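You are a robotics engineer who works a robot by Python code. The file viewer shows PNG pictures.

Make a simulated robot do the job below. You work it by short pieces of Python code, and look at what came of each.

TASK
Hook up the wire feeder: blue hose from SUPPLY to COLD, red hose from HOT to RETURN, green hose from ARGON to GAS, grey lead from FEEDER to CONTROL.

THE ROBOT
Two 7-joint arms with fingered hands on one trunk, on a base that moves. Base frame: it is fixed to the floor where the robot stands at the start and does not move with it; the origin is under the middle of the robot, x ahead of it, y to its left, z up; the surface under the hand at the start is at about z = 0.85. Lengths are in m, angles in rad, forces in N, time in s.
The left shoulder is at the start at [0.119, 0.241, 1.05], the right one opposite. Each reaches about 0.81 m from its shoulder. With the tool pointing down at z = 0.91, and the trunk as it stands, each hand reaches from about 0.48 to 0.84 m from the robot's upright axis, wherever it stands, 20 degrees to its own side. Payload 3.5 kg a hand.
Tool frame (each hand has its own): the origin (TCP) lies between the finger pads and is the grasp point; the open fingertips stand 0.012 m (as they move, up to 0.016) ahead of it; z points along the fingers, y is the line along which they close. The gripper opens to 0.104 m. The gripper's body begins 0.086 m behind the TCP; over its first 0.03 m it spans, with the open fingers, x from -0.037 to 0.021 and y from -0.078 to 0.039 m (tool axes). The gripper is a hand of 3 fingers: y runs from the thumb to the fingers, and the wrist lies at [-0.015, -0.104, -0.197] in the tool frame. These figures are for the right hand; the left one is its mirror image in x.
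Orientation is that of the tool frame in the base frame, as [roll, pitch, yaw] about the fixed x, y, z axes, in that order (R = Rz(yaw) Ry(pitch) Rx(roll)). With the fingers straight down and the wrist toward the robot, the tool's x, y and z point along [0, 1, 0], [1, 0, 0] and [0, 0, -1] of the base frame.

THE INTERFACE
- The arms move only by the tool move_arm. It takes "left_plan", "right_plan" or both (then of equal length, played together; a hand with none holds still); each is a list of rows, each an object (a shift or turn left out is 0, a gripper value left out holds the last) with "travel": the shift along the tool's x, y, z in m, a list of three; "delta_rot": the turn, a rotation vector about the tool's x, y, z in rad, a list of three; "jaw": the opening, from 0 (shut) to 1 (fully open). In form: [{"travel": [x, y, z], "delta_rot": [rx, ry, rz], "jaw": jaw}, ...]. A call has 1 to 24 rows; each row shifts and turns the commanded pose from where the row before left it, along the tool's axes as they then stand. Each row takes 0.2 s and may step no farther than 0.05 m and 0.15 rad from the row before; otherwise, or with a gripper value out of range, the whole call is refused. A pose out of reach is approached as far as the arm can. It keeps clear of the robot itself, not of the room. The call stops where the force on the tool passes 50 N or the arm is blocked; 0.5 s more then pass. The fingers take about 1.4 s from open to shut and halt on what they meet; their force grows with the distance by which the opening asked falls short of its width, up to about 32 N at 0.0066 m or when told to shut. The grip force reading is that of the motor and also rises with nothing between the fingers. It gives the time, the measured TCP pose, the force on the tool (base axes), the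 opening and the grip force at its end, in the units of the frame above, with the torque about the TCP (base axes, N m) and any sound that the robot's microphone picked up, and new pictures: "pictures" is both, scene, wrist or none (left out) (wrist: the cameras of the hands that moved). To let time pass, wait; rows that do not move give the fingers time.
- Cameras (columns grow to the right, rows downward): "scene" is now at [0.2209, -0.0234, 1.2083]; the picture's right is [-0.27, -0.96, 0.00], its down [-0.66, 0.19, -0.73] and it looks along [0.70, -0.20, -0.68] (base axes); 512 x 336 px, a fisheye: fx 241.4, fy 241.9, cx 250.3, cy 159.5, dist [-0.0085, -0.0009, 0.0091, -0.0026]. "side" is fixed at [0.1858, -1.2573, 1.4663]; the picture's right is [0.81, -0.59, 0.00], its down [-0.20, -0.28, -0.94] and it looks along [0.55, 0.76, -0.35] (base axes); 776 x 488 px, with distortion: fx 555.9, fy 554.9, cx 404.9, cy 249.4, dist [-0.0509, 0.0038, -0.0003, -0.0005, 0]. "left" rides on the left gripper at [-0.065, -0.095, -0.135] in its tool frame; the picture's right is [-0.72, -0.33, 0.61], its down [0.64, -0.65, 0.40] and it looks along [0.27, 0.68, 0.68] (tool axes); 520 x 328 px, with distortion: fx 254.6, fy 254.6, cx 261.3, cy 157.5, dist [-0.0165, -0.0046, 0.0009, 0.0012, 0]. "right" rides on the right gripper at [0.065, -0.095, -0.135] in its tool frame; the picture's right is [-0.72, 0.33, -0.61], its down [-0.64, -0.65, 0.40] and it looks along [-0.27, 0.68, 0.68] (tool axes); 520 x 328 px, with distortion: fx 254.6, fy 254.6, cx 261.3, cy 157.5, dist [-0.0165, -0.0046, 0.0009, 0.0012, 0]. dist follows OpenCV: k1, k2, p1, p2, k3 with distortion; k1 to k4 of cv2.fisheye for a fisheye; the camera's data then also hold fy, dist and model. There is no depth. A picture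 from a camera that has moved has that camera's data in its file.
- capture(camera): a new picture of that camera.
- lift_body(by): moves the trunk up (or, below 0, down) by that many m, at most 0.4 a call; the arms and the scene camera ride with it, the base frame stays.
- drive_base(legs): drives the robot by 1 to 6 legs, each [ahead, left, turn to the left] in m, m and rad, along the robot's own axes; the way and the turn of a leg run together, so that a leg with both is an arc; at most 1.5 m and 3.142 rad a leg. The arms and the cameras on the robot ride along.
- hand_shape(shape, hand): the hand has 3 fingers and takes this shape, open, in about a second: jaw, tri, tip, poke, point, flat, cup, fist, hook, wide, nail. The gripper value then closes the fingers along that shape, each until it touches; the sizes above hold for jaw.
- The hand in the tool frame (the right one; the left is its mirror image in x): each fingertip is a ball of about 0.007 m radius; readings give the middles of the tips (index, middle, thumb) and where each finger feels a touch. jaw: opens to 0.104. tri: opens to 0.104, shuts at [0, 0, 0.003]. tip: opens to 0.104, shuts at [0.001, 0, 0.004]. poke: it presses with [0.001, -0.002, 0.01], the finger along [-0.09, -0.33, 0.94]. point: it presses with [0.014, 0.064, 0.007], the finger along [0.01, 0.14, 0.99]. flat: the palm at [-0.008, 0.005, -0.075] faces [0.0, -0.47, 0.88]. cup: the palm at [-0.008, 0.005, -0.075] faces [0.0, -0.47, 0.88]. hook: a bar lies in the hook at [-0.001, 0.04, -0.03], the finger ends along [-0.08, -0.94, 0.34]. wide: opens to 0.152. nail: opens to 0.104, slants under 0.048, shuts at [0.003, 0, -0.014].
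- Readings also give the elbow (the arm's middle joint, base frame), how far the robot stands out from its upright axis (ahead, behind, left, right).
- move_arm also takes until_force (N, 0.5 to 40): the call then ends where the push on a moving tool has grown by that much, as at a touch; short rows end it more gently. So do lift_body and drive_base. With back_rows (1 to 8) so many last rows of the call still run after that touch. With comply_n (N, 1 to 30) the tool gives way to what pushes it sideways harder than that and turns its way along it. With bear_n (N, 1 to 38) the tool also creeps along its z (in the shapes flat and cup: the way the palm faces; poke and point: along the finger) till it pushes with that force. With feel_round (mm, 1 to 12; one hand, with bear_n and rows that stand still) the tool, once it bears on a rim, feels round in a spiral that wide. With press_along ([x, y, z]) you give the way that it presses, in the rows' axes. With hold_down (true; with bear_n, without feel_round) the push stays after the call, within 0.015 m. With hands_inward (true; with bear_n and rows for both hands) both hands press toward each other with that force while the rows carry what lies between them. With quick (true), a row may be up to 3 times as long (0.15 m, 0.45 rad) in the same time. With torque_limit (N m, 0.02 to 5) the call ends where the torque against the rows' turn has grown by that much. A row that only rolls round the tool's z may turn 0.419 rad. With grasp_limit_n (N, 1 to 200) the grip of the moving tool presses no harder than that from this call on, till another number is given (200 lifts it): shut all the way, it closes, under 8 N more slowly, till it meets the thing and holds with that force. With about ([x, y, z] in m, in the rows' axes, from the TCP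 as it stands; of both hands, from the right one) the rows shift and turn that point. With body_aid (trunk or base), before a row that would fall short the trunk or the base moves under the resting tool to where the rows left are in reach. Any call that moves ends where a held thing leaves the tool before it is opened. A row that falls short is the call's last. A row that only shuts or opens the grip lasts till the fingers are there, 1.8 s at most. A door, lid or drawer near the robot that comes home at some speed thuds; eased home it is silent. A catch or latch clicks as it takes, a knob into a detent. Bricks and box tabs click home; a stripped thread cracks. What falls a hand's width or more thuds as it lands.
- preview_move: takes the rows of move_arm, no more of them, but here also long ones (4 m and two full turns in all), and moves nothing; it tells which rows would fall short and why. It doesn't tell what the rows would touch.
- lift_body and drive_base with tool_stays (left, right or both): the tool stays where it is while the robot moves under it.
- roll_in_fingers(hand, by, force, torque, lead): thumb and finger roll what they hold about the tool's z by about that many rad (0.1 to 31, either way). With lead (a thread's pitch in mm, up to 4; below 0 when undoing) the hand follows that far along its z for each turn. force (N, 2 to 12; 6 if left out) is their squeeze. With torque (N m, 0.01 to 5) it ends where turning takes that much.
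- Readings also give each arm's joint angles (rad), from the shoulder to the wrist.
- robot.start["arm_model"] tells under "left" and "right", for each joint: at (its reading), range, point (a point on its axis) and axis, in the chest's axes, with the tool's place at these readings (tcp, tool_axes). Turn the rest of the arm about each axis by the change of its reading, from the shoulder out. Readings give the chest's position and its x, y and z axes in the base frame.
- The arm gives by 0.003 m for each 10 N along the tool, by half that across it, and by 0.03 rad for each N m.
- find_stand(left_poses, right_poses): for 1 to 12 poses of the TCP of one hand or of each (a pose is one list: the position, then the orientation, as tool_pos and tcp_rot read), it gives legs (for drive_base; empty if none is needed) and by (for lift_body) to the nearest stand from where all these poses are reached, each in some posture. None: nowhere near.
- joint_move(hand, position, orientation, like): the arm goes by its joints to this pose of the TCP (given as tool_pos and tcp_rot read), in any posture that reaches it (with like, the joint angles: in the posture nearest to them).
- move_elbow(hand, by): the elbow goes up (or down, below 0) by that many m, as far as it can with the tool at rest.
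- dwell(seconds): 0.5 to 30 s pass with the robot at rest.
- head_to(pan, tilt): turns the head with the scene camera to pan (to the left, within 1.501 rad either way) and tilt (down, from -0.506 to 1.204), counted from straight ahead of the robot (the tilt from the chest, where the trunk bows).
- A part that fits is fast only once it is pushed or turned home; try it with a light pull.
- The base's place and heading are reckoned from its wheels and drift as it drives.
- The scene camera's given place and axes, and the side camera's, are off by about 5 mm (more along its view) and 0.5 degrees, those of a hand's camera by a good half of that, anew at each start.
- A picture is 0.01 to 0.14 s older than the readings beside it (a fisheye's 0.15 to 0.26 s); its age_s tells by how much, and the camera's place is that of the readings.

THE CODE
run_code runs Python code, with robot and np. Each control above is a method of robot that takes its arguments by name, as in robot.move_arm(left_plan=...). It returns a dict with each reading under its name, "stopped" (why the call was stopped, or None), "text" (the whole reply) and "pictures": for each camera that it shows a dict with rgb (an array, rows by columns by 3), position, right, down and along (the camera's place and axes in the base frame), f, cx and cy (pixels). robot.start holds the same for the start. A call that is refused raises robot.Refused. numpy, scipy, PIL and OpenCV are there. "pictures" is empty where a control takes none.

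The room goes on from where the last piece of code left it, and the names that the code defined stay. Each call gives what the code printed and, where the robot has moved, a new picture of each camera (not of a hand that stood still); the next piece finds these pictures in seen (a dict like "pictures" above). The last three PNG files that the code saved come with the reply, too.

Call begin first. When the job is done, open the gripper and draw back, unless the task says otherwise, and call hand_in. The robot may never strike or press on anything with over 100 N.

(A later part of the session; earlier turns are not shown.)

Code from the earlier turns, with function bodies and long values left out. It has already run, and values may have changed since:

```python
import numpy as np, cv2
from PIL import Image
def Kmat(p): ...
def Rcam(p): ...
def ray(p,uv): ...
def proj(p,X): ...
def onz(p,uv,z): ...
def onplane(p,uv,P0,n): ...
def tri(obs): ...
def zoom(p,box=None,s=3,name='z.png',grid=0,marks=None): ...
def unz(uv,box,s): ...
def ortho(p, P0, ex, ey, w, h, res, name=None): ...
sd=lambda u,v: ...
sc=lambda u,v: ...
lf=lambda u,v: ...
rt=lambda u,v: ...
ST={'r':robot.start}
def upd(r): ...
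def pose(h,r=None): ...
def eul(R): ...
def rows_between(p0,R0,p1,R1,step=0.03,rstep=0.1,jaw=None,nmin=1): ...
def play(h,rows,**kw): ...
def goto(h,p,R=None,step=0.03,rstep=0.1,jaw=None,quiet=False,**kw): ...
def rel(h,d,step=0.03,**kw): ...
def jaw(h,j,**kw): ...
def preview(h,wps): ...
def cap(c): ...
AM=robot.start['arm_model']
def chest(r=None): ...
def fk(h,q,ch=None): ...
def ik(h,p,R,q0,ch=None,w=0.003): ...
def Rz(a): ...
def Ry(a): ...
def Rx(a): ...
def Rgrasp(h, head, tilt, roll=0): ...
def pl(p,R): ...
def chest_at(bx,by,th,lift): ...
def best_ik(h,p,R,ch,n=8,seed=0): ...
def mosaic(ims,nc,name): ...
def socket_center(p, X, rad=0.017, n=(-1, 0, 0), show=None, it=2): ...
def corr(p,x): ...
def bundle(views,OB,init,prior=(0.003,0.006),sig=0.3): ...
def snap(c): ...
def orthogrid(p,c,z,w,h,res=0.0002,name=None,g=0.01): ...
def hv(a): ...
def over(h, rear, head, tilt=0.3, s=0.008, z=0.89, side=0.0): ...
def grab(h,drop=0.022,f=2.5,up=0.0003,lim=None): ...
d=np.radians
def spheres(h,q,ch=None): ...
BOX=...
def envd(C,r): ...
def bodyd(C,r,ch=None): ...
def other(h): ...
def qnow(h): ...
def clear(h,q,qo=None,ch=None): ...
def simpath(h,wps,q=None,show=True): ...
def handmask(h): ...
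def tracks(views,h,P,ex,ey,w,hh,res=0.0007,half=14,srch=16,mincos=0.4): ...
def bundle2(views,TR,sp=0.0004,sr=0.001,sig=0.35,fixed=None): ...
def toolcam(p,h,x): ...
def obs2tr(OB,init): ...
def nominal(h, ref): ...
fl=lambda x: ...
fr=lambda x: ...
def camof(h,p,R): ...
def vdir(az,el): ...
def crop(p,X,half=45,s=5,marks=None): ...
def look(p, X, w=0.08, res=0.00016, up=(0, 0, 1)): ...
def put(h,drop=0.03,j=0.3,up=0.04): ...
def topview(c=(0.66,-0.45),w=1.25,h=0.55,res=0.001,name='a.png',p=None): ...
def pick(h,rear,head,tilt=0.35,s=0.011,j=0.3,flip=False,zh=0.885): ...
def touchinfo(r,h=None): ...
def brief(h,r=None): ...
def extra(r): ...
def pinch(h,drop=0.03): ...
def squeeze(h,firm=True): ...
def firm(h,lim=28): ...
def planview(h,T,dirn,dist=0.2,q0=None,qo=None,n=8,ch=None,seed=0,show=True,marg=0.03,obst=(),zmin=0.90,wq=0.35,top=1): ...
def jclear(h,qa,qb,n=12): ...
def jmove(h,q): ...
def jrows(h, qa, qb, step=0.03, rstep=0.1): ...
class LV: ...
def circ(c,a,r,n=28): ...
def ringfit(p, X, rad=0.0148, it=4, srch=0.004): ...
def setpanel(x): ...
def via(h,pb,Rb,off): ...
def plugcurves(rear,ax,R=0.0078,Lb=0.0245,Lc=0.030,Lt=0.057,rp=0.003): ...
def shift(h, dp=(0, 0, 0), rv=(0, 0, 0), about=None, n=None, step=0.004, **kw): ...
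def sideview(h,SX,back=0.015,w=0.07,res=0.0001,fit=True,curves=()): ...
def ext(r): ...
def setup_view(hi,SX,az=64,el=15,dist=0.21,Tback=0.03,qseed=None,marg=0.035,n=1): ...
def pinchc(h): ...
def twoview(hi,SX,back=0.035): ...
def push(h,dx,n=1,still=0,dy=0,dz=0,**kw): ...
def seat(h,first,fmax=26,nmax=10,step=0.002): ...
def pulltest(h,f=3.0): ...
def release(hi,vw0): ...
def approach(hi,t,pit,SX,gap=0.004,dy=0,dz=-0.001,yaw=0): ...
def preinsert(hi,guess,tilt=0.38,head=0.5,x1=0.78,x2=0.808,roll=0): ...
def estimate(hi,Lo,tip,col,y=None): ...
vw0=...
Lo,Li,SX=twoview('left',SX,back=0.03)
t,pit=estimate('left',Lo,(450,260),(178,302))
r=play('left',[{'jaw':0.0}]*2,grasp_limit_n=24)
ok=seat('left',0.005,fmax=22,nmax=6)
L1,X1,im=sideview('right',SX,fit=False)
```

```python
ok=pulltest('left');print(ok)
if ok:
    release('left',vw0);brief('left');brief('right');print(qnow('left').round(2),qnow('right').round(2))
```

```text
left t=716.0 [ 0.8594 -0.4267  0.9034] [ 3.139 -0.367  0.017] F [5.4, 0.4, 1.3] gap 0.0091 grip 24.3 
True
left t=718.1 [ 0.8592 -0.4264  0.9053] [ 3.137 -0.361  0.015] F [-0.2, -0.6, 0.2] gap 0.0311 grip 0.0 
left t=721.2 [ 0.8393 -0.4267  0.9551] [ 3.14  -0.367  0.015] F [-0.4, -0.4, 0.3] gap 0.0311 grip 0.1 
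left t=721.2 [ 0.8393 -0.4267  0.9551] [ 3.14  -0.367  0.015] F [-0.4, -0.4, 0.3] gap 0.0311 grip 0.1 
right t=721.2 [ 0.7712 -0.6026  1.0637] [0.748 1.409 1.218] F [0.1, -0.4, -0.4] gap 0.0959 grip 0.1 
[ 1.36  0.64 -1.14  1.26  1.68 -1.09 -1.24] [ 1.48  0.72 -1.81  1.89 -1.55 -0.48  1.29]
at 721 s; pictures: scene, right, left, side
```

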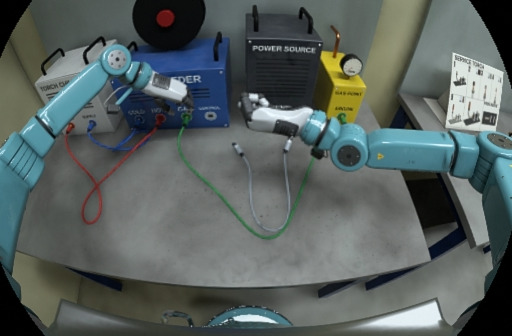

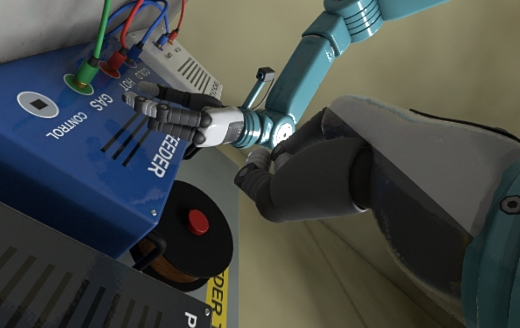

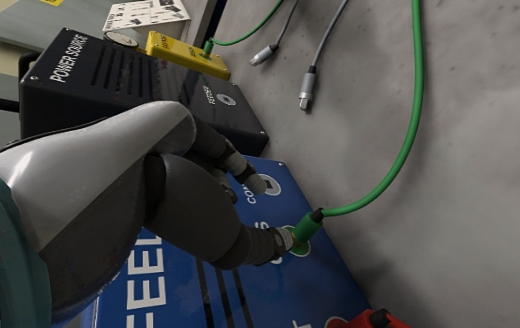

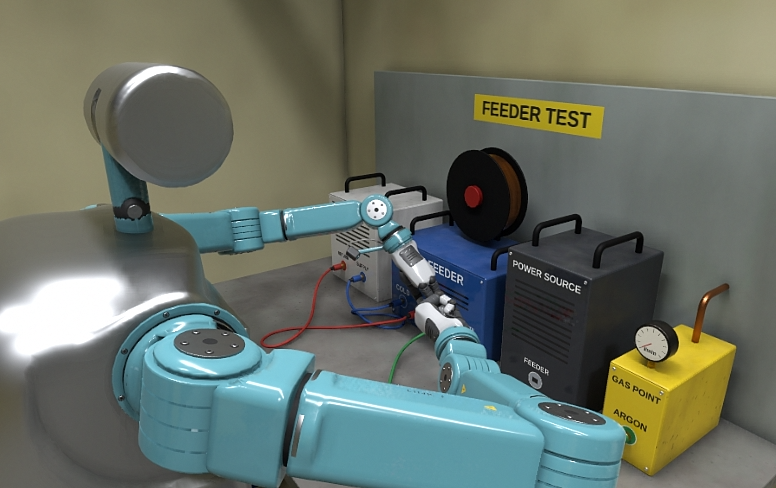

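```python
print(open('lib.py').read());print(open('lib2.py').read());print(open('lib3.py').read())
print(Rgrasp('left',0,0.4,0).round(3),Rgrasp('left',0,0.4,0.3).round(3),Rgrasp('right',0,0.4,0).round(3),Rgrasp('right',0,0.4,0.3).round(3),sep='\n')
G=snap('left')
A=LV(G,[0.80,-0.567,0.858],w=0.07,res=0.00014);B=LV(G,[0.815,-0.705,0.858],w=0.07,res=0.00014)
Image.fromarray(np.hstack([A.img(),B.img()])).save('a.png');print(G['position'])
```

```text
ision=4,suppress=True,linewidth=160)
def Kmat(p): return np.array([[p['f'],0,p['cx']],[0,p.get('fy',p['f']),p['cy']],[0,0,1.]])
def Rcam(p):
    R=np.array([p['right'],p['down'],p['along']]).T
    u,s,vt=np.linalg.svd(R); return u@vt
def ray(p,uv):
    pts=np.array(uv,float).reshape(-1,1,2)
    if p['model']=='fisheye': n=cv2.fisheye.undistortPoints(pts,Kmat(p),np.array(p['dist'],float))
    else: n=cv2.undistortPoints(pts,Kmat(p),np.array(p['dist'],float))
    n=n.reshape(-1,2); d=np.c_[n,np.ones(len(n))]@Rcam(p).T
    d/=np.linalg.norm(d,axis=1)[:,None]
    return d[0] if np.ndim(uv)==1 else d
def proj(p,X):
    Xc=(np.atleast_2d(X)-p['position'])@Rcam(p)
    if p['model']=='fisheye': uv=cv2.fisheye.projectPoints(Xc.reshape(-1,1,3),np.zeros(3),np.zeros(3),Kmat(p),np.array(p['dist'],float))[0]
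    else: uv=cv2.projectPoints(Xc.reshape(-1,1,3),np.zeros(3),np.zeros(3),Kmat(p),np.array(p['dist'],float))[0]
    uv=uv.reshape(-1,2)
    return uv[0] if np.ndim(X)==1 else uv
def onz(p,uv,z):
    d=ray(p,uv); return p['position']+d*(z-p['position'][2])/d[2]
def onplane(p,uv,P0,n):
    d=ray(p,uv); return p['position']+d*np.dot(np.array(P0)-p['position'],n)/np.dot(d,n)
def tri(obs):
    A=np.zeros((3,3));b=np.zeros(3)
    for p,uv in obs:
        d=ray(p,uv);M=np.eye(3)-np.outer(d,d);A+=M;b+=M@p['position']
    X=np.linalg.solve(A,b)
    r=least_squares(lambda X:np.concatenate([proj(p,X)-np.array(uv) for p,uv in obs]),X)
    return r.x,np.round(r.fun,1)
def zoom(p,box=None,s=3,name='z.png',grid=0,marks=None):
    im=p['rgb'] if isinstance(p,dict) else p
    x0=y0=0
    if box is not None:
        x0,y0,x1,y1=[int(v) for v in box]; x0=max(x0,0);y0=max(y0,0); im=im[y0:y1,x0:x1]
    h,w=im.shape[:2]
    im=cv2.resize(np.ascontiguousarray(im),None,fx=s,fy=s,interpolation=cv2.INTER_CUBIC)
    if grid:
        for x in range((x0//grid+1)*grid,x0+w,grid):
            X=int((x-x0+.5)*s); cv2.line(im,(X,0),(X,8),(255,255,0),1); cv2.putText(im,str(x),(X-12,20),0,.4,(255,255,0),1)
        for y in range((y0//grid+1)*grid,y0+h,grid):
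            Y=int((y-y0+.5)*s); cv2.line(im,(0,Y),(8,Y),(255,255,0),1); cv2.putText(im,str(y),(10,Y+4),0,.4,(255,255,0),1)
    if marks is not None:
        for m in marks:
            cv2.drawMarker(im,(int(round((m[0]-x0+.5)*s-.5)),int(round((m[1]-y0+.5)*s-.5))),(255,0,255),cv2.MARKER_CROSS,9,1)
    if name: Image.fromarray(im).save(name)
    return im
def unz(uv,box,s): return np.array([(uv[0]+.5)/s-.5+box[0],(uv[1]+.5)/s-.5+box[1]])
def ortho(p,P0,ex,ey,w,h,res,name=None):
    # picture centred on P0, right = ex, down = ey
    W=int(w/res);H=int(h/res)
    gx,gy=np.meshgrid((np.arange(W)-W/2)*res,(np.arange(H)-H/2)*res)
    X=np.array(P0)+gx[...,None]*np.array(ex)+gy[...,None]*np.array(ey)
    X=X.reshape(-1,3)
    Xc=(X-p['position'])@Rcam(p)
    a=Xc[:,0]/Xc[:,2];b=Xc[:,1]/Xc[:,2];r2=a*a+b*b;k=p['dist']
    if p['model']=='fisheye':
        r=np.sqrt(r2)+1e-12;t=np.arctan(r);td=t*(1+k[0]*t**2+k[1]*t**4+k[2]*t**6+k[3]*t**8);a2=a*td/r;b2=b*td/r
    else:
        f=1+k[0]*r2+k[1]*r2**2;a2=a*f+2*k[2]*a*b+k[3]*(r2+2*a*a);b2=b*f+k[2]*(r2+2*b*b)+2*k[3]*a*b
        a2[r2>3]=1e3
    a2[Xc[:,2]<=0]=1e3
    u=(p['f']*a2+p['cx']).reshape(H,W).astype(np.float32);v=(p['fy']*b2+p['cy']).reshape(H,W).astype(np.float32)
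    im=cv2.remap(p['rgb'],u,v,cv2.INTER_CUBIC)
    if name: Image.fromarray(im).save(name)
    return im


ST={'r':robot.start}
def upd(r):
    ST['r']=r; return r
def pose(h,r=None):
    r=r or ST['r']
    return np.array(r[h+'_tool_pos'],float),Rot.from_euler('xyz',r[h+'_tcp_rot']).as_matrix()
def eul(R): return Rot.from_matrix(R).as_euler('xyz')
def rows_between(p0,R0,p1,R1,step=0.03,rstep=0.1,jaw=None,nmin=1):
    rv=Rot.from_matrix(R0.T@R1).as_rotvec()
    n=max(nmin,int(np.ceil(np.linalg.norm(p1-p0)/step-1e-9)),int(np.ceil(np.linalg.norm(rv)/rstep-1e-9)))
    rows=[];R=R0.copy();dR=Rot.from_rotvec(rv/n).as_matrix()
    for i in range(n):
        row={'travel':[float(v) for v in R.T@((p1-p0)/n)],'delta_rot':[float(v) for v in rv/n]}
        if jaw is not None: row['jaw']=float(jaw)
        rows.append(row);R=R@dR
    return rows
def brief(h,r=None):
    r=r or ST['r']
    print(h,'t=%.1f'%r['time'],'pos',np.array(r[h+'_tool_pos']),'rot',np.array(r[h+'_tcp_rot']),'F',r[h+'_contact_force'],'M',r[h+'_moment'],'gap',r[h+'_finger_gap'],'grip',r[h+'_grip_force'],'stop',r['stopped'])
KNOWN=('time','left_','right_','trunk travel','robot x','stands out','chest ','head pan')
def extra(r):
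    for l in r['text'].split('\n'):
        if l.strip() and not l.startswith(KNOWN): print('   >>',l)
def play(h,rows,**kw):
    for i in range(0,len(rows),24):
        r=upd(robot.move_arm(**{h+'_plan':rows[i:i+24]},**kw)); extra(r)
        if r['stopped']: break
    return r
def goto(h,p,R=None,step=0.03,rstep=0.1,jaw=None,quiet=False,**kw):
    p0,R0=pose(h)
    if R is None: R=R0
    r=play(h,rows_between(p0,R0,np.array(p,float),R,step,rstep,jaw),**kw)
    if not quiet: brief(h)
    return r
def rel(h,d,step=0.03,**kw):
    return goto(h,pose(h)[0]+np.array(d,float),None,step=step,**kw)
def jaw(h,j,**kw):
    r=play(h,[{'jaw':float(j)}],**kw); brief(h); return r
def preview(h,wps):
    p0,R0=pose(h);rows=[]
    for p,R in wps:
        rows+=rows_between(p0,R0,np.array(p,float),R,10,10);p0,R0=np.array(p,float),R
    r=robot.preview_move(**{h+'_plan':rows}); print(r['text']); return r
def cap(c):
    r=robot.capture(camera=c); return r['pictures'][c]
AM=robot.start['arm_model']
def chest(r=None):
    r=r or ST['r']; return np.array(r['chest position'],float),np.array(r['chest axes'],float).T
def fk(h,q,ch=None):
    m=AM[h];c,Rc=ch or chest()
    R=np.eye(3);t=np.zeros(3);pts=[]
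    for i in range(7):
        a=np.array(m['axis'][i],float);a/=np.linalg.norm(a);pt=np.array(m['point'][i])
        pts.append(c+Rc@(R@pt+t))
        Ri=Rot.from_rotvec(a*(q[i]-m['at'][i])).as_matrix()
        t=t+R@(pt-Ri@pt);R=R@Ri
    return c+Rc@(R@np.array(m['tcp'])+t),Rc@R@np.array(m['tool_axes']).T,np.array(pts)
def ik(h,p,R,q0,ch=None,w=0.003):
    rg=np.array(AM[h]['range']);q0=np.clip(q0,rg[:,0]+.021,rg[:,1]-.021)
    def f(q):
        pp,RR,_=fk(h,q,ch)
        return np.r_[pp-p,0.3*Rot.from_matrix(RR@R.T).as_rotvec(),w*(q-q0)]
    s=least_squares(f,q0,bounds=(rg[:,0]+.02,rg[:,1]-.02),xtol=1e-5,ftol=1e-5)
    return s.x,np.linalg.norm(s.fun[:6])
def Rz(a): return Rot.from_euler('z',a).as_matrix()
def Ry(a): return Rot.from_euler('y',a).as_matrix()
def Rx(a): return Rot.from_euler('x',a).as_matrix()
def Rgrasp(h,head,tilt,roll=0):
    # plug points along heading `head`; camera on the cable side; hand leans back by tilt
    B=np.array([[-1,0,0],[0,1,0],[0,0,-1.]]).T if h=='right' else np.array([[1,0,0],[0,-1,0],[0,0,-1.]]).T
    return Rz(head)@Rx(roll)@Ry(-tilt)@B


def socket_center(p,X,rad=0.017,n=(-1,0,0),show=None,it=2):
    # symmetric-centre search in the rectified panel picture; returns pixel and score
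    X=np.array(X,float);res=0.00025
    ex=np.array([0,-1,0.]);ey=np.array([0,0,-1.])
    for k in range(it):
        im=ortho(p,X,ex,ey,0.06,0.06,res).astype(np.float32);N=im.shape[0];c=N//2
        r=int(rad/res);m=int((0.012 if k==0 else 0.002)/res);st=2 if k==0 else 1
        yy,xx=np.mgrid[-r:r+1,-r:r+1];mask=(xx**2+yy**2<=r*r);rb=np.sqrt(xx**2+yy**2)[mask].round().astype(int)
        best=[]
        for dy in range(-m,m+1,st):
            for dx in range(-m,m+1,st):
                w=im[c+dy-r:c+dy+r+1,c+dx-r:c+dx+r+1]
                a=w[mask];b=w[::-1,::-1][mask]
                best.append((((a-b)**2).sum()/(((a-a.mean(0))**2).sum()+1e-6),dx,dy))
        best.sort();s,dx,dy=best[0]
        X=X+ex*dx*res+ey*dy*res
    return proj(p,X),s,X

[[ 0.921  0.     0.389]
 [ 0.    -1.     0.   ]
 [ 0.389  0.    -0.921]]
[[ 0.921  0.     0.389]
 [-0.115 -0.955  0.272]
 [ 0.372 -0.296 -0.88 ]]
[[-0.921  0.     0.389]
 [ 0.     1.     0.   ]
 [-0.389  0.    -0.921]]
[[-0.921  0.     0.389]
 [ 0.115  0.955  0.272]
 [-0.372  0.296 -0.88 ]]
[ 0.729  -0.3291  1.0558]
at 721 s; pictures: a.png
```

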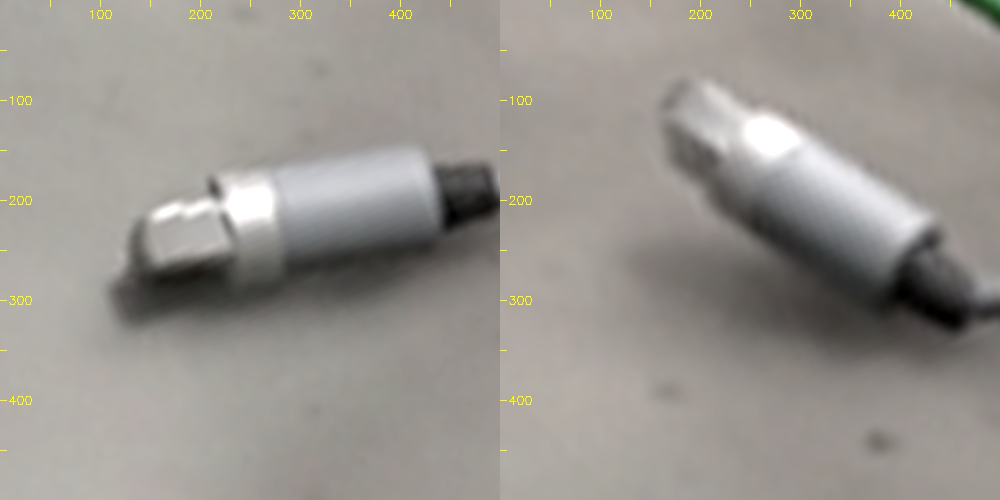

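```python
print(BOX)
seedq=np.array([1.4,0.9,-1.3,2.1,0.9,-1.15,0.2])
for hd,tl,ro in [(-20,0.45,0),(-20,0.45,0.6),(-20,0.45,-0.6),(0,0.45,0),(0,0.45,0.6),(0,0.45,-0.6),(0,0.45,0.9),(0,0.45,-0.9)]:
    P=[0.805,-0.703,0.863] if hd else [0.862,-0.686,0.903]
    for h in ['right','left']:
        q,e=ik(h,np.array(P),Rgrasp(h,d(hd),tl,ro),seedq)
        C,r_=spheres(h,q)
        print(h,hd,tl,ro,q.round(2),'err %.4f'%e,np.round(clear(h,q),3),'minz',np.sort(C[:,2]-r_)[:3].round(3))
print(np.array(AM['right']['range']).T)
```

```text
[((0.44, -1.03, 0.8), (1.3, 0.19, 0.85)), ((0.892, -0.185, 0.85), (1.2, 0.06, 1.13)), ((0.884, -0.545, 0.85), (1.2, -0.23, 1.09)), ((0.93, -0.52, 1.0), (1.2, -0.29, 1.3)), ((0.892, -0.78, 0.85), (1.2, -0.595, 1.17)), ((0.894, -0.93, 0.85), (1.2, -0.825, 1.09)), ((-1, 0.43, 0), (2, 1, 3)), ((1.12, -2, 0), (2, 1, 1.4)), ((0.44, -2.5, 0.0), (1.3, -1.15, 0.87))]
right -20 0.45 0 [ 1.27  0.61 -1.45  1.63  0.87 -0.75 -0.18] err 0.0001 [0.001 0.217 0.214] minz [0.851 0.877 0.92 ]
left -20 0.45 0 [ 1.22 -0.03 -1.12  0.87  1.42 -0.98 -1.47] err 0.0003 [ 0.001 -0.045  0.135] minz [0.851 0.877 0.92 ]
right -20 0.45 0.6 [ 0.98  0.77 -1.33  1.59  0.68  0.01 -0.02] err 0.0001 [-0.002  0.24   0.222] minz [0.848 0.861 0.862]
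left -20 0.45 0.6 [ 1.4  -0.28 -1.47  0.73  1.08 -1.13 -1.16] err 0.0004 [-0.002 -0.056  0.118] minz [0.848 0.873 0.928]
right -20 0.45 -0.6 [ 1.43  0.23 -1.54  1.25  0.97 -1.32 -0.36] err 0.0001 [-0.002  0.168  0.176] minz [0.848 0.873 0.928]
left -20 0.45 -0.6 [ 1.13 -0.16 -0.52  0.34  1.76 -1.2  -2.13] err 0.0019 [-0.001  0.067  0.12 ] minz [0.849 0.862 0.863]
right 0 0.45 0 [ 1.26  0.42 -1.14  1.2   1.41 -0.92 -1.12] err 0.0002 [0.009 0.199 0.199] minz [0.891 0.917 0.96 ]
left 0 0.45 0 [ 1.34 -0.05 -1.18  0.8   1.3  -0.86 -1.07] err 0.0003 [ 0.009 -0.031  0.141] minz [0.891 0.917 0.96 ]
right 0 0.45 0.6 [ 0.9   0.32 -0.5   1.02  1.78 -1.   -1.7 ] err 0.0003 [0.009 0.215 0.163] minz [0.888 0.902 0.902]
left 0 0.45 0.6 [ 1.54 -0.38 -1.56  0.42  1.23 -1.1  -0.99] err 0.0246 [ 0.025 -0.04   0.109] minz [0.89  0.916 0.97 ]
right 0 0.45 -0.6 [ 1.48  0.14 -1.45  1.01  1.11 -1.24 -0.92] err 0.0002 [0.009 0.167 0.168] minz [0.888 0.913 0.968]
left 0 0.45 -0.6 [ 1.01 -0.01 -0.64  0.81  1.67 -0.8  -1.68] err 0.0004 [0.009 0.05  0.122] minz [0.888 0.902 0.902]
right 0 0.45 0.9 [ 1.28  0.45 -1.73  0.76  0.4   0.97  0.64] err 0.0004 [0.009 0.219 0.2  ] minz [0.862 0.876 0.881]
left 0 0.45 0.9 [ 1.51 -0.38 -1.57  0.55  1.   -1.29 -0.92] err 0.0595 [ 0.041 -0.035  0.109] minz [0.891 0.912 0.965]
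right 0 0.45 -0.9 [ 1.5  -0.09 -1.53  0.73  0.99 -1.38 -0.98] err 0.0003 [0.009 0.116 0.141] minz [0.884 0.904 0.958]
left 0 0.45 -0.9 [ 1.27  0.04 -1.75  0.5   0.45  0.85  0.63] err 0.0008 [0.009 0.082 0.142] minz [0.862 0.877 0.881]
[[-1.1519 -0.4014 -2.5656  0.0349 -2.8623 -2.0071 -3.002 ]
 [ 2.9671  2.5656  2.5656  2.5133  2.8623  2.0071  3.002 ]]
at 721 s; pictures: none, as the robot has not moved
```

```python
goto('left',[0.76,-0.36,1.02],step=0.025)
qh,e=ik('right',np.array([0.79,-0.70,1.0]),Rgrasp('right',d(-20),0.45,0),seedq);print(qh.round(2),e,jclear('right',qnow('right'),qh))
qa=qnow('right')
for t_ in np.linspace(0,1,7): print(fk('right',qa+(qh-qa)*t_)[0].round(3),np.round(clear('right',qa+(qh-qa)*t_),3))
```

```text
left t=722.7 [ 0.76   -0.3602  1.0231] [ 3.138 -0.367  0.016] F [0.4, 0.3, -0.4] gap 0.0311 grip 0.1 
[ 1.47  0.66 -1.31  1.83  1.06 -1.04 -0.15] 4.292067706962279e-05 [-0.001  0.191  0.196]
[ 0.772 -0.603  1.063] [0.098 0.191 0.196]
[ 0.821 -0.633  1.091] [0.06  0.224 0.198]
[ 0.86  -0.67   1.095] [0.022 0.255 0.2  ]
[ 0.88  -0.702  1.076] [0.001 0.28  0.202]
[ 0.874 -0.719  1.044] [0.004 0.291 0.204]
[ 0.843 -0.718  1.014] [0.031 0.286 0.205]
[ 0.79 -0.7   1.  ] [0.08  0.27  0.206]
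at 723 s; pictures: scene, left, side
```

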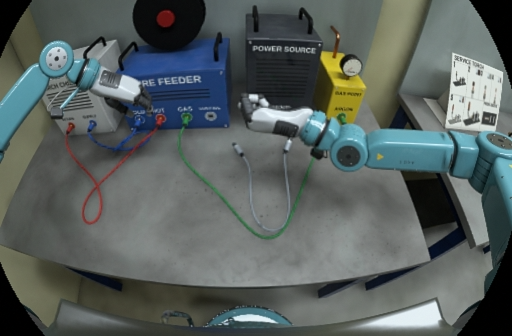

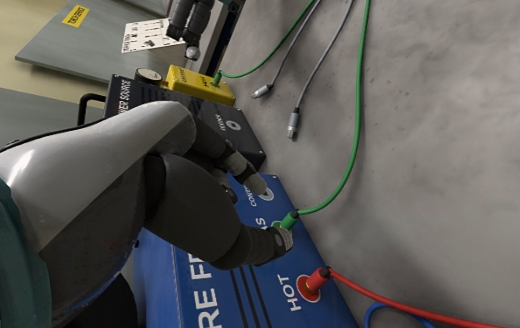

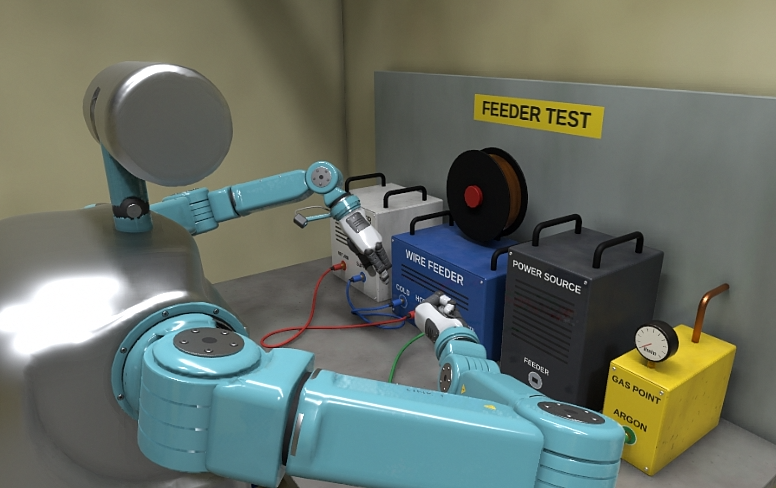

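```python
p,R=pose('right')
q1=simpath('right',[([0.67,-0.66,1.07],R)])
qh,e=ik('right',np.array([0.69,-0.70,1.0]),Rgrasp('right',d(-20),0.45,0),seedq);c=jclear('right',q1,qh);print(qh.round(2),e,c)
if c.min()>0.05:
    goto('right',[0.67,-0.66,1.07],R,step=0.025)
    print(jclear('right',qnow('right'),qh))
    jmove('right',qh)
    upd(robot.hand_shape(shape='tip',hand='right'))
    goto('right',[0.825,-0.71,0.93],Rgrasp('right',d(-20),0.45,0),step=0.025,jaw=0.6)
    G=snap('right');orthogrid(G,[0.812,-0.705],0.8575,0.09,0.07,name='a.png');print(G['position'])
```

```text
q [ 1.44  1.04 -1.88  2.31 -1.48 -0.52  1.04] err 0.0000 clear env/arm/body [0.1   0.211 0.129]
[ 1.44  0.78 -1.32  2.25  0.92 -1.18  0.14] 5.263296149540539e-06 [0.104 0.259 0.129]
right t=724.2 [ 0.6713 -0.6623  1.0697] [0.748 1.409 1.216] F [-0.2, 0.0, -0.7] gap 0.0959 grip 0.0 
[0.105 0.261 0.131]
right t=727.5 [ 0.6897 -0.6993  1.0002] [3.137 0.453 2.787] F [0.6, -1.0, -0.3] gap 0.0959 grip 0.2 
   q [1.431, 0.782, -1.306, 2.253, 0.916, -1.189, 0.145]
right t=730.5 [ 0.8237 -0.7086  0.9284] [-3.139  0.444  2.799] F [0.8, 0.7, -0.1] gap 0.0611 grip 0.0 
[ 0.6796 -0.7631  1.024 ]
at 730 s; pictures: scene, right, side, a.png
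```

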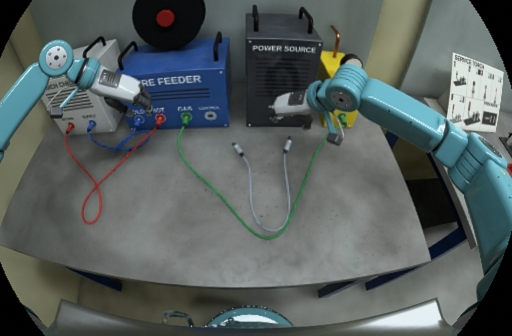

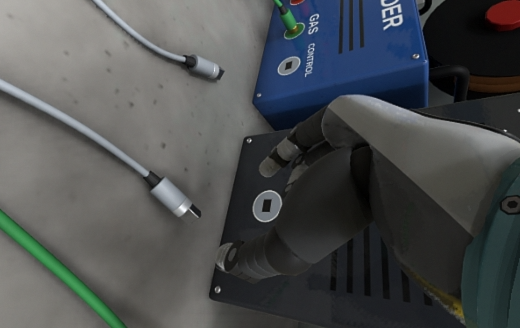

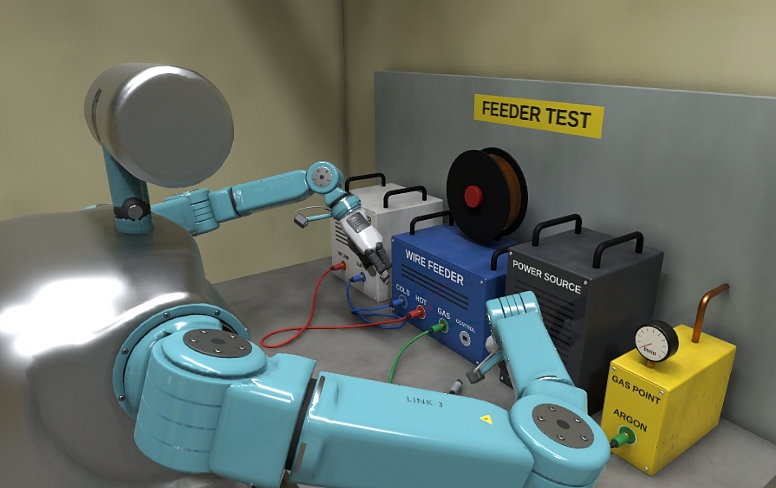

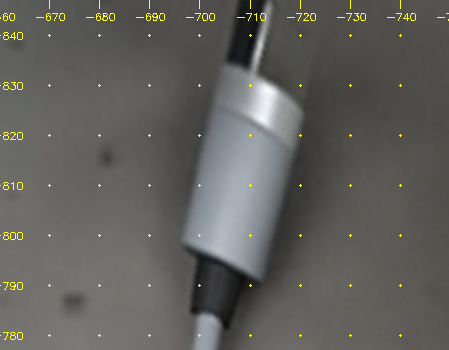

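```python
GA=G
uF=ringfit(G,[0.889,-0.686,0.899],rad=0.0155,srch=0.008);uF=ringfit(G,uF[1],rad=0.0155);print(uF)
uC=ringfit(G,[0.884,-0.497,0.899],rad=0.0155,srch=0.008);uC=ringfit(G,uC[1],rad=0.0155);print(uC)
A=LV(G,[0.82,-0.71,0.858],w=0.06,res=0.00012)
S1=ortho(G,uF[1],[0,-1,0],[0,0,-1],0.04,0.04,0.00008);S2=ortho(G,uC[1],[0,-1,0],[0,0,-1],0.04,0.04,0.00008)
print(A.im.shape,S1.shape)
Image.fromarray(np.hstack([A.img()[:499],S1[:499],S2[:499]])).save('a.png')
```

```text
(array([266.4307, 205.2664]), array([ 0.889 , -0.687 ,  0.9006]), 0.015339122983276072, 85)
(array([288.3369,  65.3507]), array([ 0.884 , -0.4953,  0.8999]), 0.015118515334471616, 78)
(499, 499, 3) (499, 499, 3)
at 730 s; pictures: a.png
```

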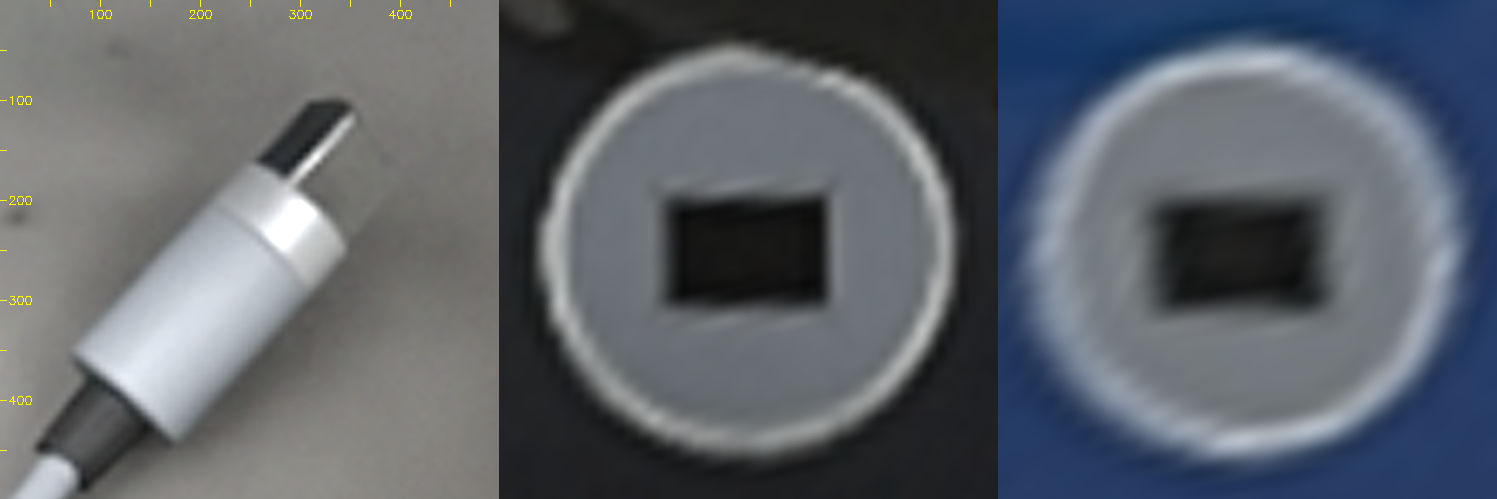

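```python
def greycurves(rear,ax,roll,W=0.011,H=0.007,Lc=0.030,Lt=0.042,R=0.0076,body=True):
    ax=np.array(ax,float);ax/=np.linalg.norm(ax);rear=np.array(rear,float)
    n=np.cross([0,0,1.],ax);n/=np.linalg.norm(n);u=np.cross(ax,n)
    w=np.cos(roll)*n+np.sin(roll)*u;hh=np.cross(ax,w)
    cs=[w*W/2*a+hh*H/2*b for a,b in[(1,1),(1,-1),(-1,-1),(-1,1)]]
    out=[(circ(rear,ax,R),(255,0,255)),(circ(rear+ax*Lc,ax,R),(255,0,0))] if body else []
    for c,col in zip(cs,[(255,255,0),(0,255,0),(0,255,255),(255,128,0)]):
        out.append((rear+c+np.outer(np.linspace(Lc,Lt,8),ax),col))
    return out
Xr,e1=tri([A.pix(127,400),B.pix(412,262)]);Xf,e2=tri([A.pix(298,207),B.pix(240,165)]);print(Xr,e1,Xf,e2,np.linalg.norm(Xf-Xr))
axg=Xf-Xr;print('head',np.degrees(np.arctan2(axg[1],axg[0])),'pitch',np.degrees(np.arcsin(axg[2]/np.linalg.norm(axg))))
cv=greycurves(Xr,axg,d(74),Lc=np.linalg.norm(axg),Lt=np.linalg.norm(axg)+0.012)
Image.fromarray(np.hstack([A.img(cv)[:499],B.img(cv)[:499]])).save('a.png')
```

```text
[ 0.7929 -0.7056  0.8591] [-0.3 -0.2 -0.6  0.3] [ 0.8201 -0.7158  0.867 ] [-0.5 -0.2 -1.   0.4] 0.030089911865956734
head -20.506041194126723 pitch 15.112356901395467
at 730 s; pictures: a.png
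```

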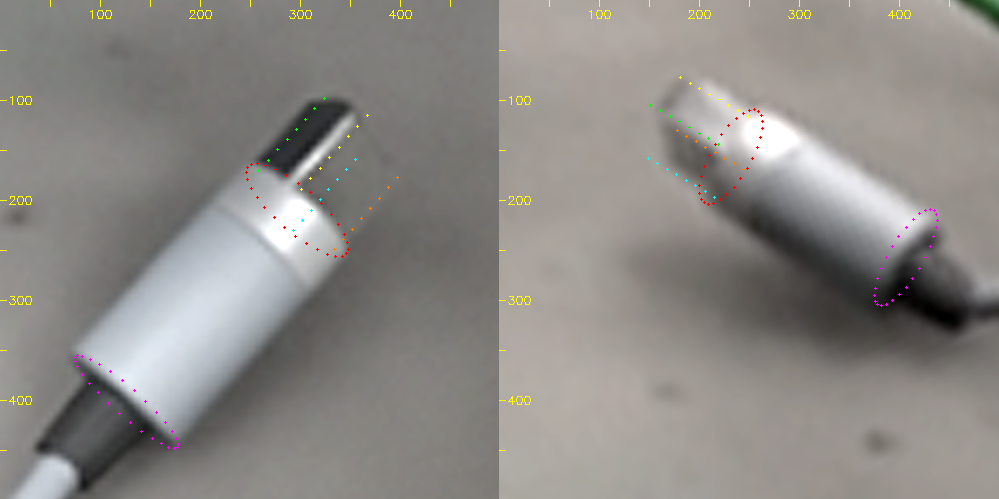

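```python
def tipw(h,i):
    p,R=pose(h);return p+R@np.array(ST['r'][h+'_fingertips'][i])
print(ST['r']['right_fingertips'],tipw('right',2),tipw('right',0),tipw('right',1))
hd=d(-20.5);nL=np.array([-np.sin(hd),np.cos(hd),0]);M=np.r_[Xr[:2],0]+hv(hd)*0.013
T0=M-nL*0.003+[0,0,0.892]
rel('right',T0-tipw('right',2),step=0.015)
print(tipw('right',2),T0)
G=snap('right');A=LV(G,[0.81,-0.71,0.865],w=0.08,res=0.00016)
Image.fromarray(A.img(greycurves(Xr,axg,d(70))+[(circ(tipw('right',2),A.a,0.007),(0,255,0))])).save('a.png')
```

```text
[[0.0003, 0.0374, 0.0034], [-0.0093, -0.0041, -0.0474], [0.0004, -0.0387, 0.0028]] [ 0.8114 -0.7453  0.9258] [ 0.8374 -0.6738  0.9251] [ 0.8111 -0.7083  0.9752]
right t=731.7 [ 0.8174 -0.6783  0.8943] [-3.139  0.444  2.797] F [0.0, 0.5, 0.8] gap 0.0611 grip 0.1 
[ 0.8051 -0.715   0.8917] [ 0.804 -0.713  0.892]
at 732 s; pictures: scene, right, side, a.png
```

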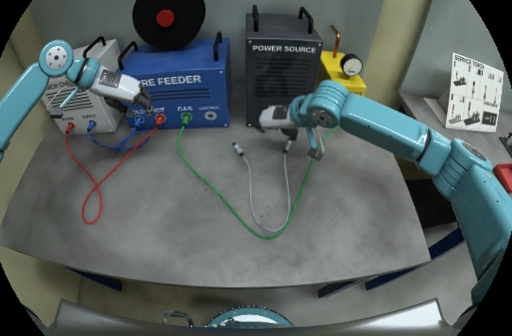

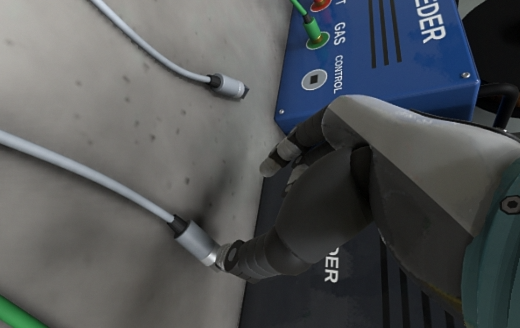

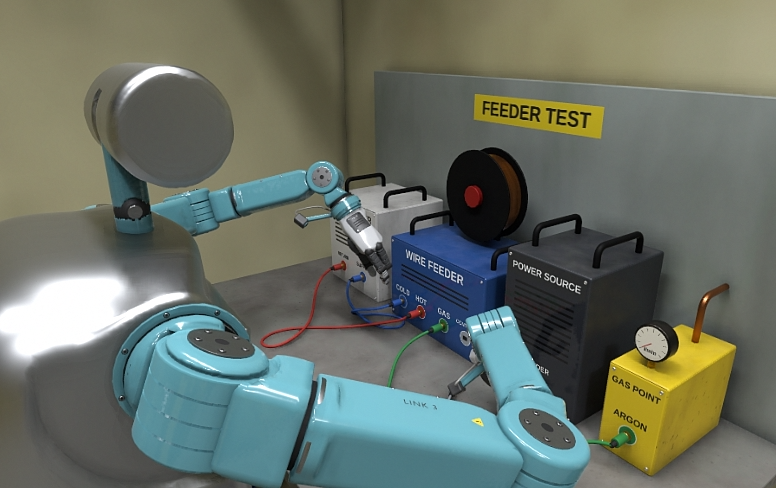

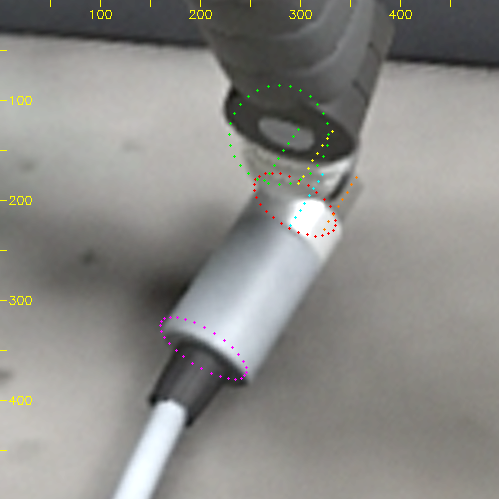

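```python
shift('right',nL*0.003)
r=shift('right',[0,0,-0.024],step=0.002,until_force=2.0);touchinfo(r,'right');print(tipw('right',2))
G=snap('right');A=LV(G,[0.81,-0.71,0.86],w=0.08,res=0.00016)
Image.fromarray(A.img(greycurves(np.r_[Xr[:2],0.8577],hv(hd),d(70))+[(circ(tipw('right',2),A.a,0.007),(0,255,0))])).save('a.png')
```

```text
right t=732.3 [ 0.8173 -0.6745  0.8938] [-3.139  0.444  2.797] F [0.3, -0.4, -0.1] gap 0.0611 grip 0.0 
   >> stopped in row 12 (right hand): force
right t=735.5 [ 0.8183 -0.6741  0.8747] [-3.138  0.446  2.8  ] F [-0.1, 0.0, 2.5] gap 0.0655 grip 0.1 STOP
    ['right_touch: [-, -, [0.0024, -0.0375, 0.0084]]']
[ 0.8066 -0.7124  0.8731]
at 735 s; pictures: scene, right, side, a.png
```

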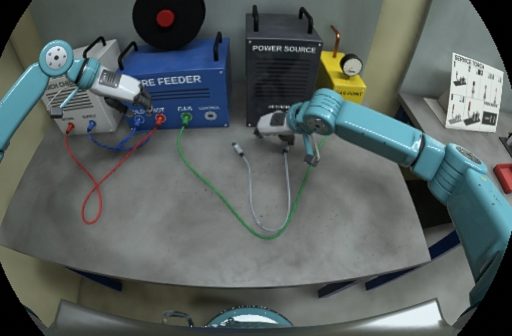

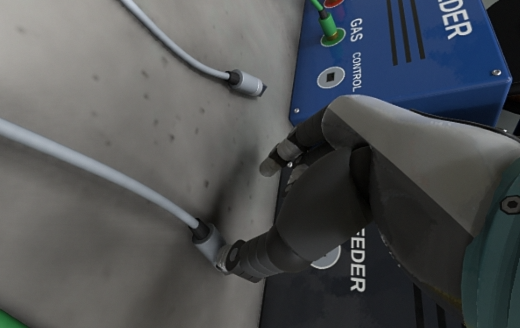

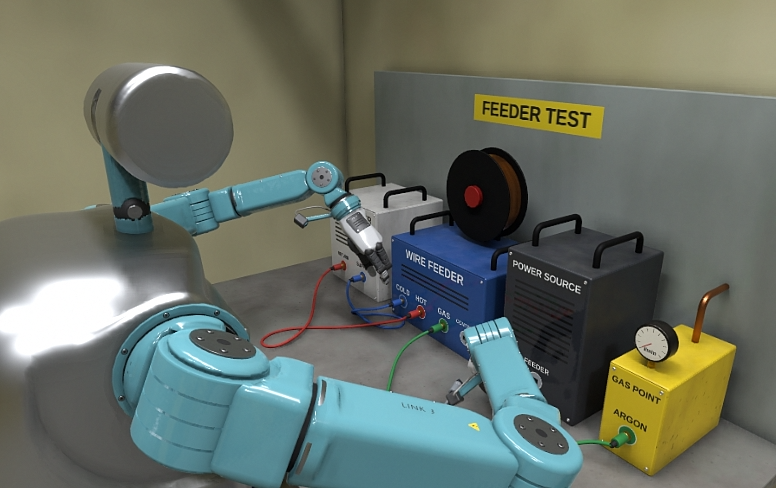

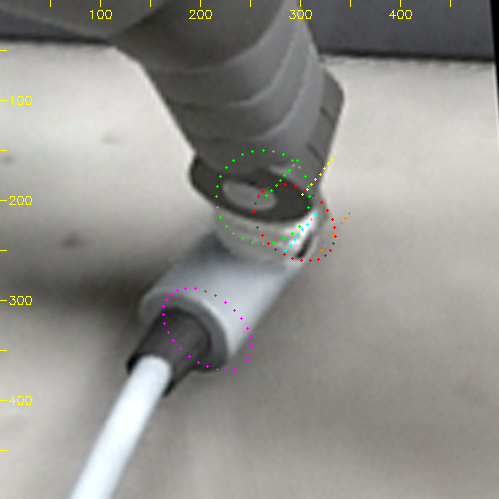

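```python
ims=[]
for k in range(2):
    r=shift('right',nL*0.005+[0,0,0.0008*(k==0)],step=0.001);touchinfo(r,'right');print(tipw('right',2))
    G=snap('right');A=LV(G,[0.81,-0.705,0.86],w=0.08,res=0.00016)
    R0_=np.r_[Xr[:2],0.8577]
    ims.append(A.img([(circ(R0_,hv(hd),0.0076),(255,0,255)),(circ(R0_+nL*0.009,hv(hd),0.0076),(255,255,0))]))
Image.fromarray(np.hstack(ims)).save('a.png')
```

```text
right t=737.1 [ 0.8195 -0.6715  0.8761] [-3.136  0.446  2.8  ] F [-0.6, 0.2, 1.5] gap 0.0642 grip 0.0 
    ['right_touch: [-, -, [0.0035, -0.0372, 0.009]]']
[ 0.8076 -0.7076  0.8733]
right t=738.8 [ 0.8216 -0.6654  0.8745] [-3.136  0.446  2.8  ] F [-0.1, -0.4, 2.2] gap 0.0634 grip 0.0 
    ['right_touch: [-, -, [0.003, -0.0395, 0.0088]]']
[ 0.8093 -0.7031  0.872 ]
at 739 s; pictures: scene, right, side, a.png
```

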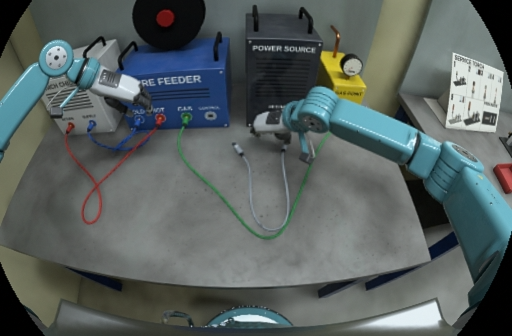

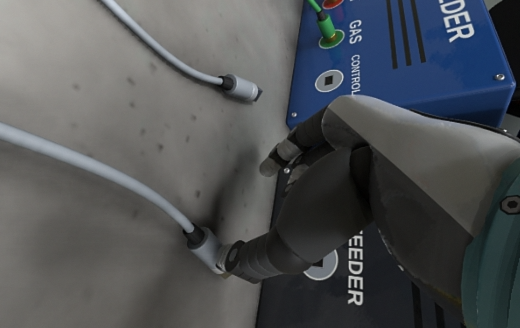

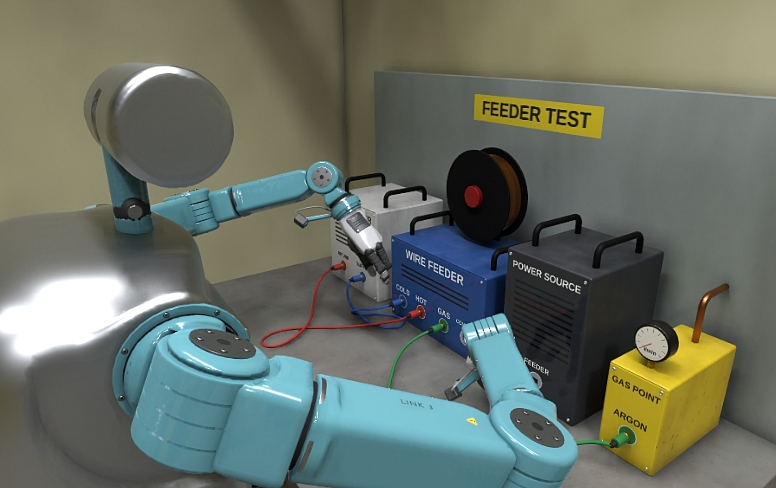

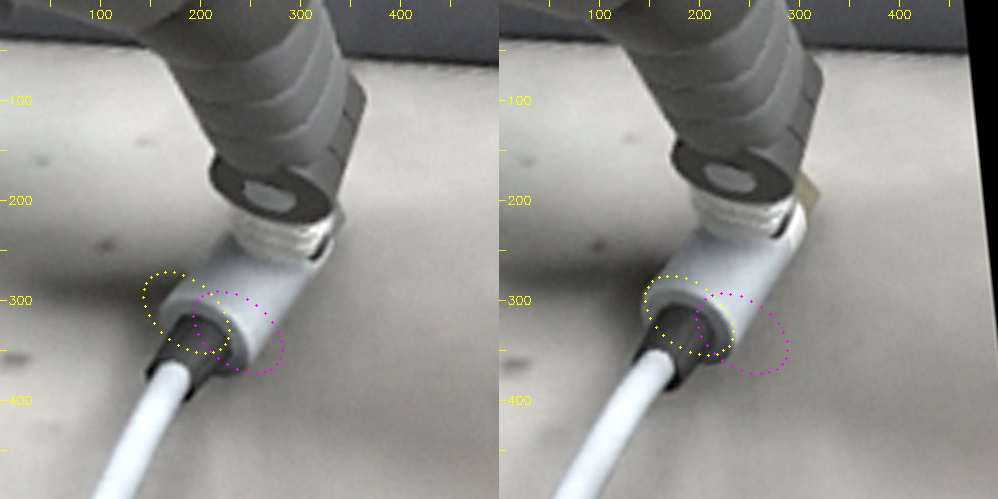

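```python
r=shift('right',nL*0.001,step=0.001)
r=shift('right',[0,0,0.006],step=0.001)
r=shift('right',[0,0,0.02],step=0.005)
goto('right',[0.825,-0.70,0.925],Rgrasp('right',d(-20),0.45,0),step=0.02)
G=snap('right');A=LV(G,[0.815,-0.70,0.86],w=0.07,res=0.00014)
GL=snap('left');B=LV(GL,[0.815,-0.70,0.86],w=0.07,res=0.00014);C_=LV(GL,[0.80,-0.567,0.858],w=0.07,res=0.00014)
Image.fromarray(np.hstack([A.img(),B.img(),C_.img()])).save('a.png');print(G['position'],GL['position'])
```

```text
right t=739.5 [ 0.8213 -0.6645  0.8754] [-3.132  0.446  2.8  ] F [0.4, -0.4, 3.9] gap 0.0629 grip 0.1 
right t=741.1 [ 0.8222 -0.6646  0.8803] [-3.138  0.446  2.797] F [-0.3, -0.1, 1.3] gap 0.0624 grip 0.0 
right t=742.3 [ 0.8215 -0.6649  0.9015] [-3.138  0.446  2.797] F [-0.4, 0.0, 1.3] gap 0.0624 grip 0.0 
right t=743.2 [ 0.8261 -0.6995  0.923 ] [-3.138  0.446  2.799] F [0.4, -0.1, -0.4] gap 0.0624 grip 0.0 
[ 0.6809 -0.753   1.0181] [ 0.649  -0.2622  1.1226]
at 743 s; pictures: scene, right, side, a.png
```

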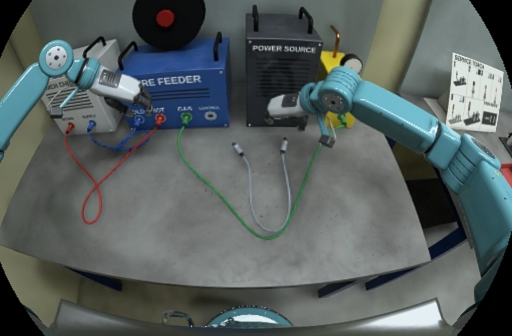

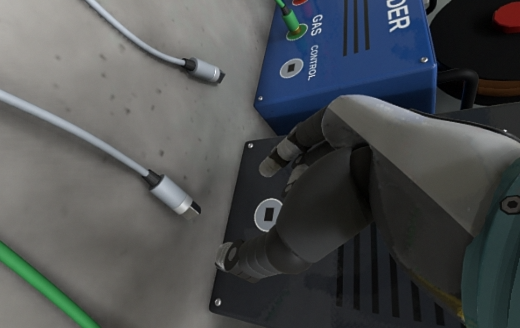

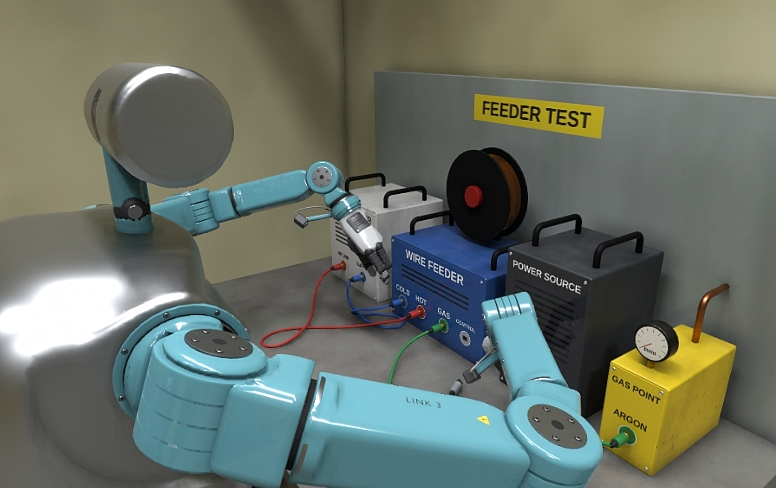

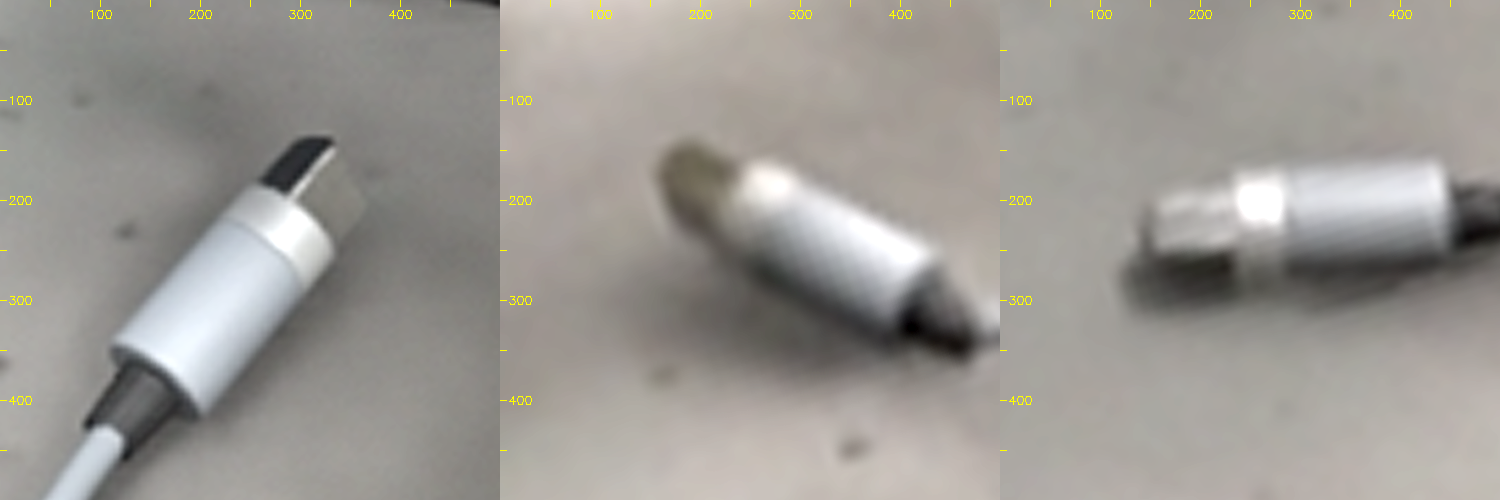

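```python
Xr,e1=tri([A.pix(157,380),B.pix(418,297)]);Xf,e2=tri([A.pix(290,225),B.pix(245,205)]);print(Xr,e1,Xf,e2,np.linalg.norm(Xf-Xr))
axg=Xf-Xr;print('head',np.degrees(np.arctan2(axg[1],axg[0])),'pitch',np.degrees(np.arcsin(axg[2]/np.linalg.norm(axg))))
def profile(V,rear,ax,s0,s1,half=0.010,res=0.00005):
    # picture across the plug, in the plane through the axis facing the camera; returns the view angle about the axis (from up, + toward left)
    ax=np.array(ax,float)/np.linalg.norm(ax);c=np.array(rear)+ax*(s0+s1)/2;v=V['position']-c;v-=ax*(v@ax);v/=np.linalg.norm(v)
    n=np.cross([0,0,1.],ax);n/=np.linalg.norm(n);u=np.cross(ax,n)
    ex=np.cross(ax,v);im=ortho(V,c,ex,-ax,2*half,s1-s0,res)
    return im,np.degrees(np.arctan2(v@n,v@u))
im1,a1=profile(G,Xr,axg,0.015,0.05,half=0.0125);im2,a2=profile(GL,Xr,axg,0.015,0.05,half=0.0125);print(a1,a2)
im=np.hstack([im1,im2]);im=(255*np.clip(im/np.percentile(im,99.5),0,1)**0.8).astype(np.uint8)
for x in range(0,im.shape[1],20): cv2.line(im,(x+10,0),(x+10,12 if (x+10-250)%100==0 else 5),(255,255,0),1)
Image.fromarray(im).save('a.png')
```

```text
[ 0.7895 -0.697   0.8596] [-0.1 -0.  -0.2  0.1] [ 0.8177 -0.7049  0.8643] [-0.  -0.  -0.1  0. ] 0.02962785574809507
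head -15.564621733821172 pitch 9.200982798527352
-25.941728057304466 51.79824912117511
at 743 s; pictures: a.png
```

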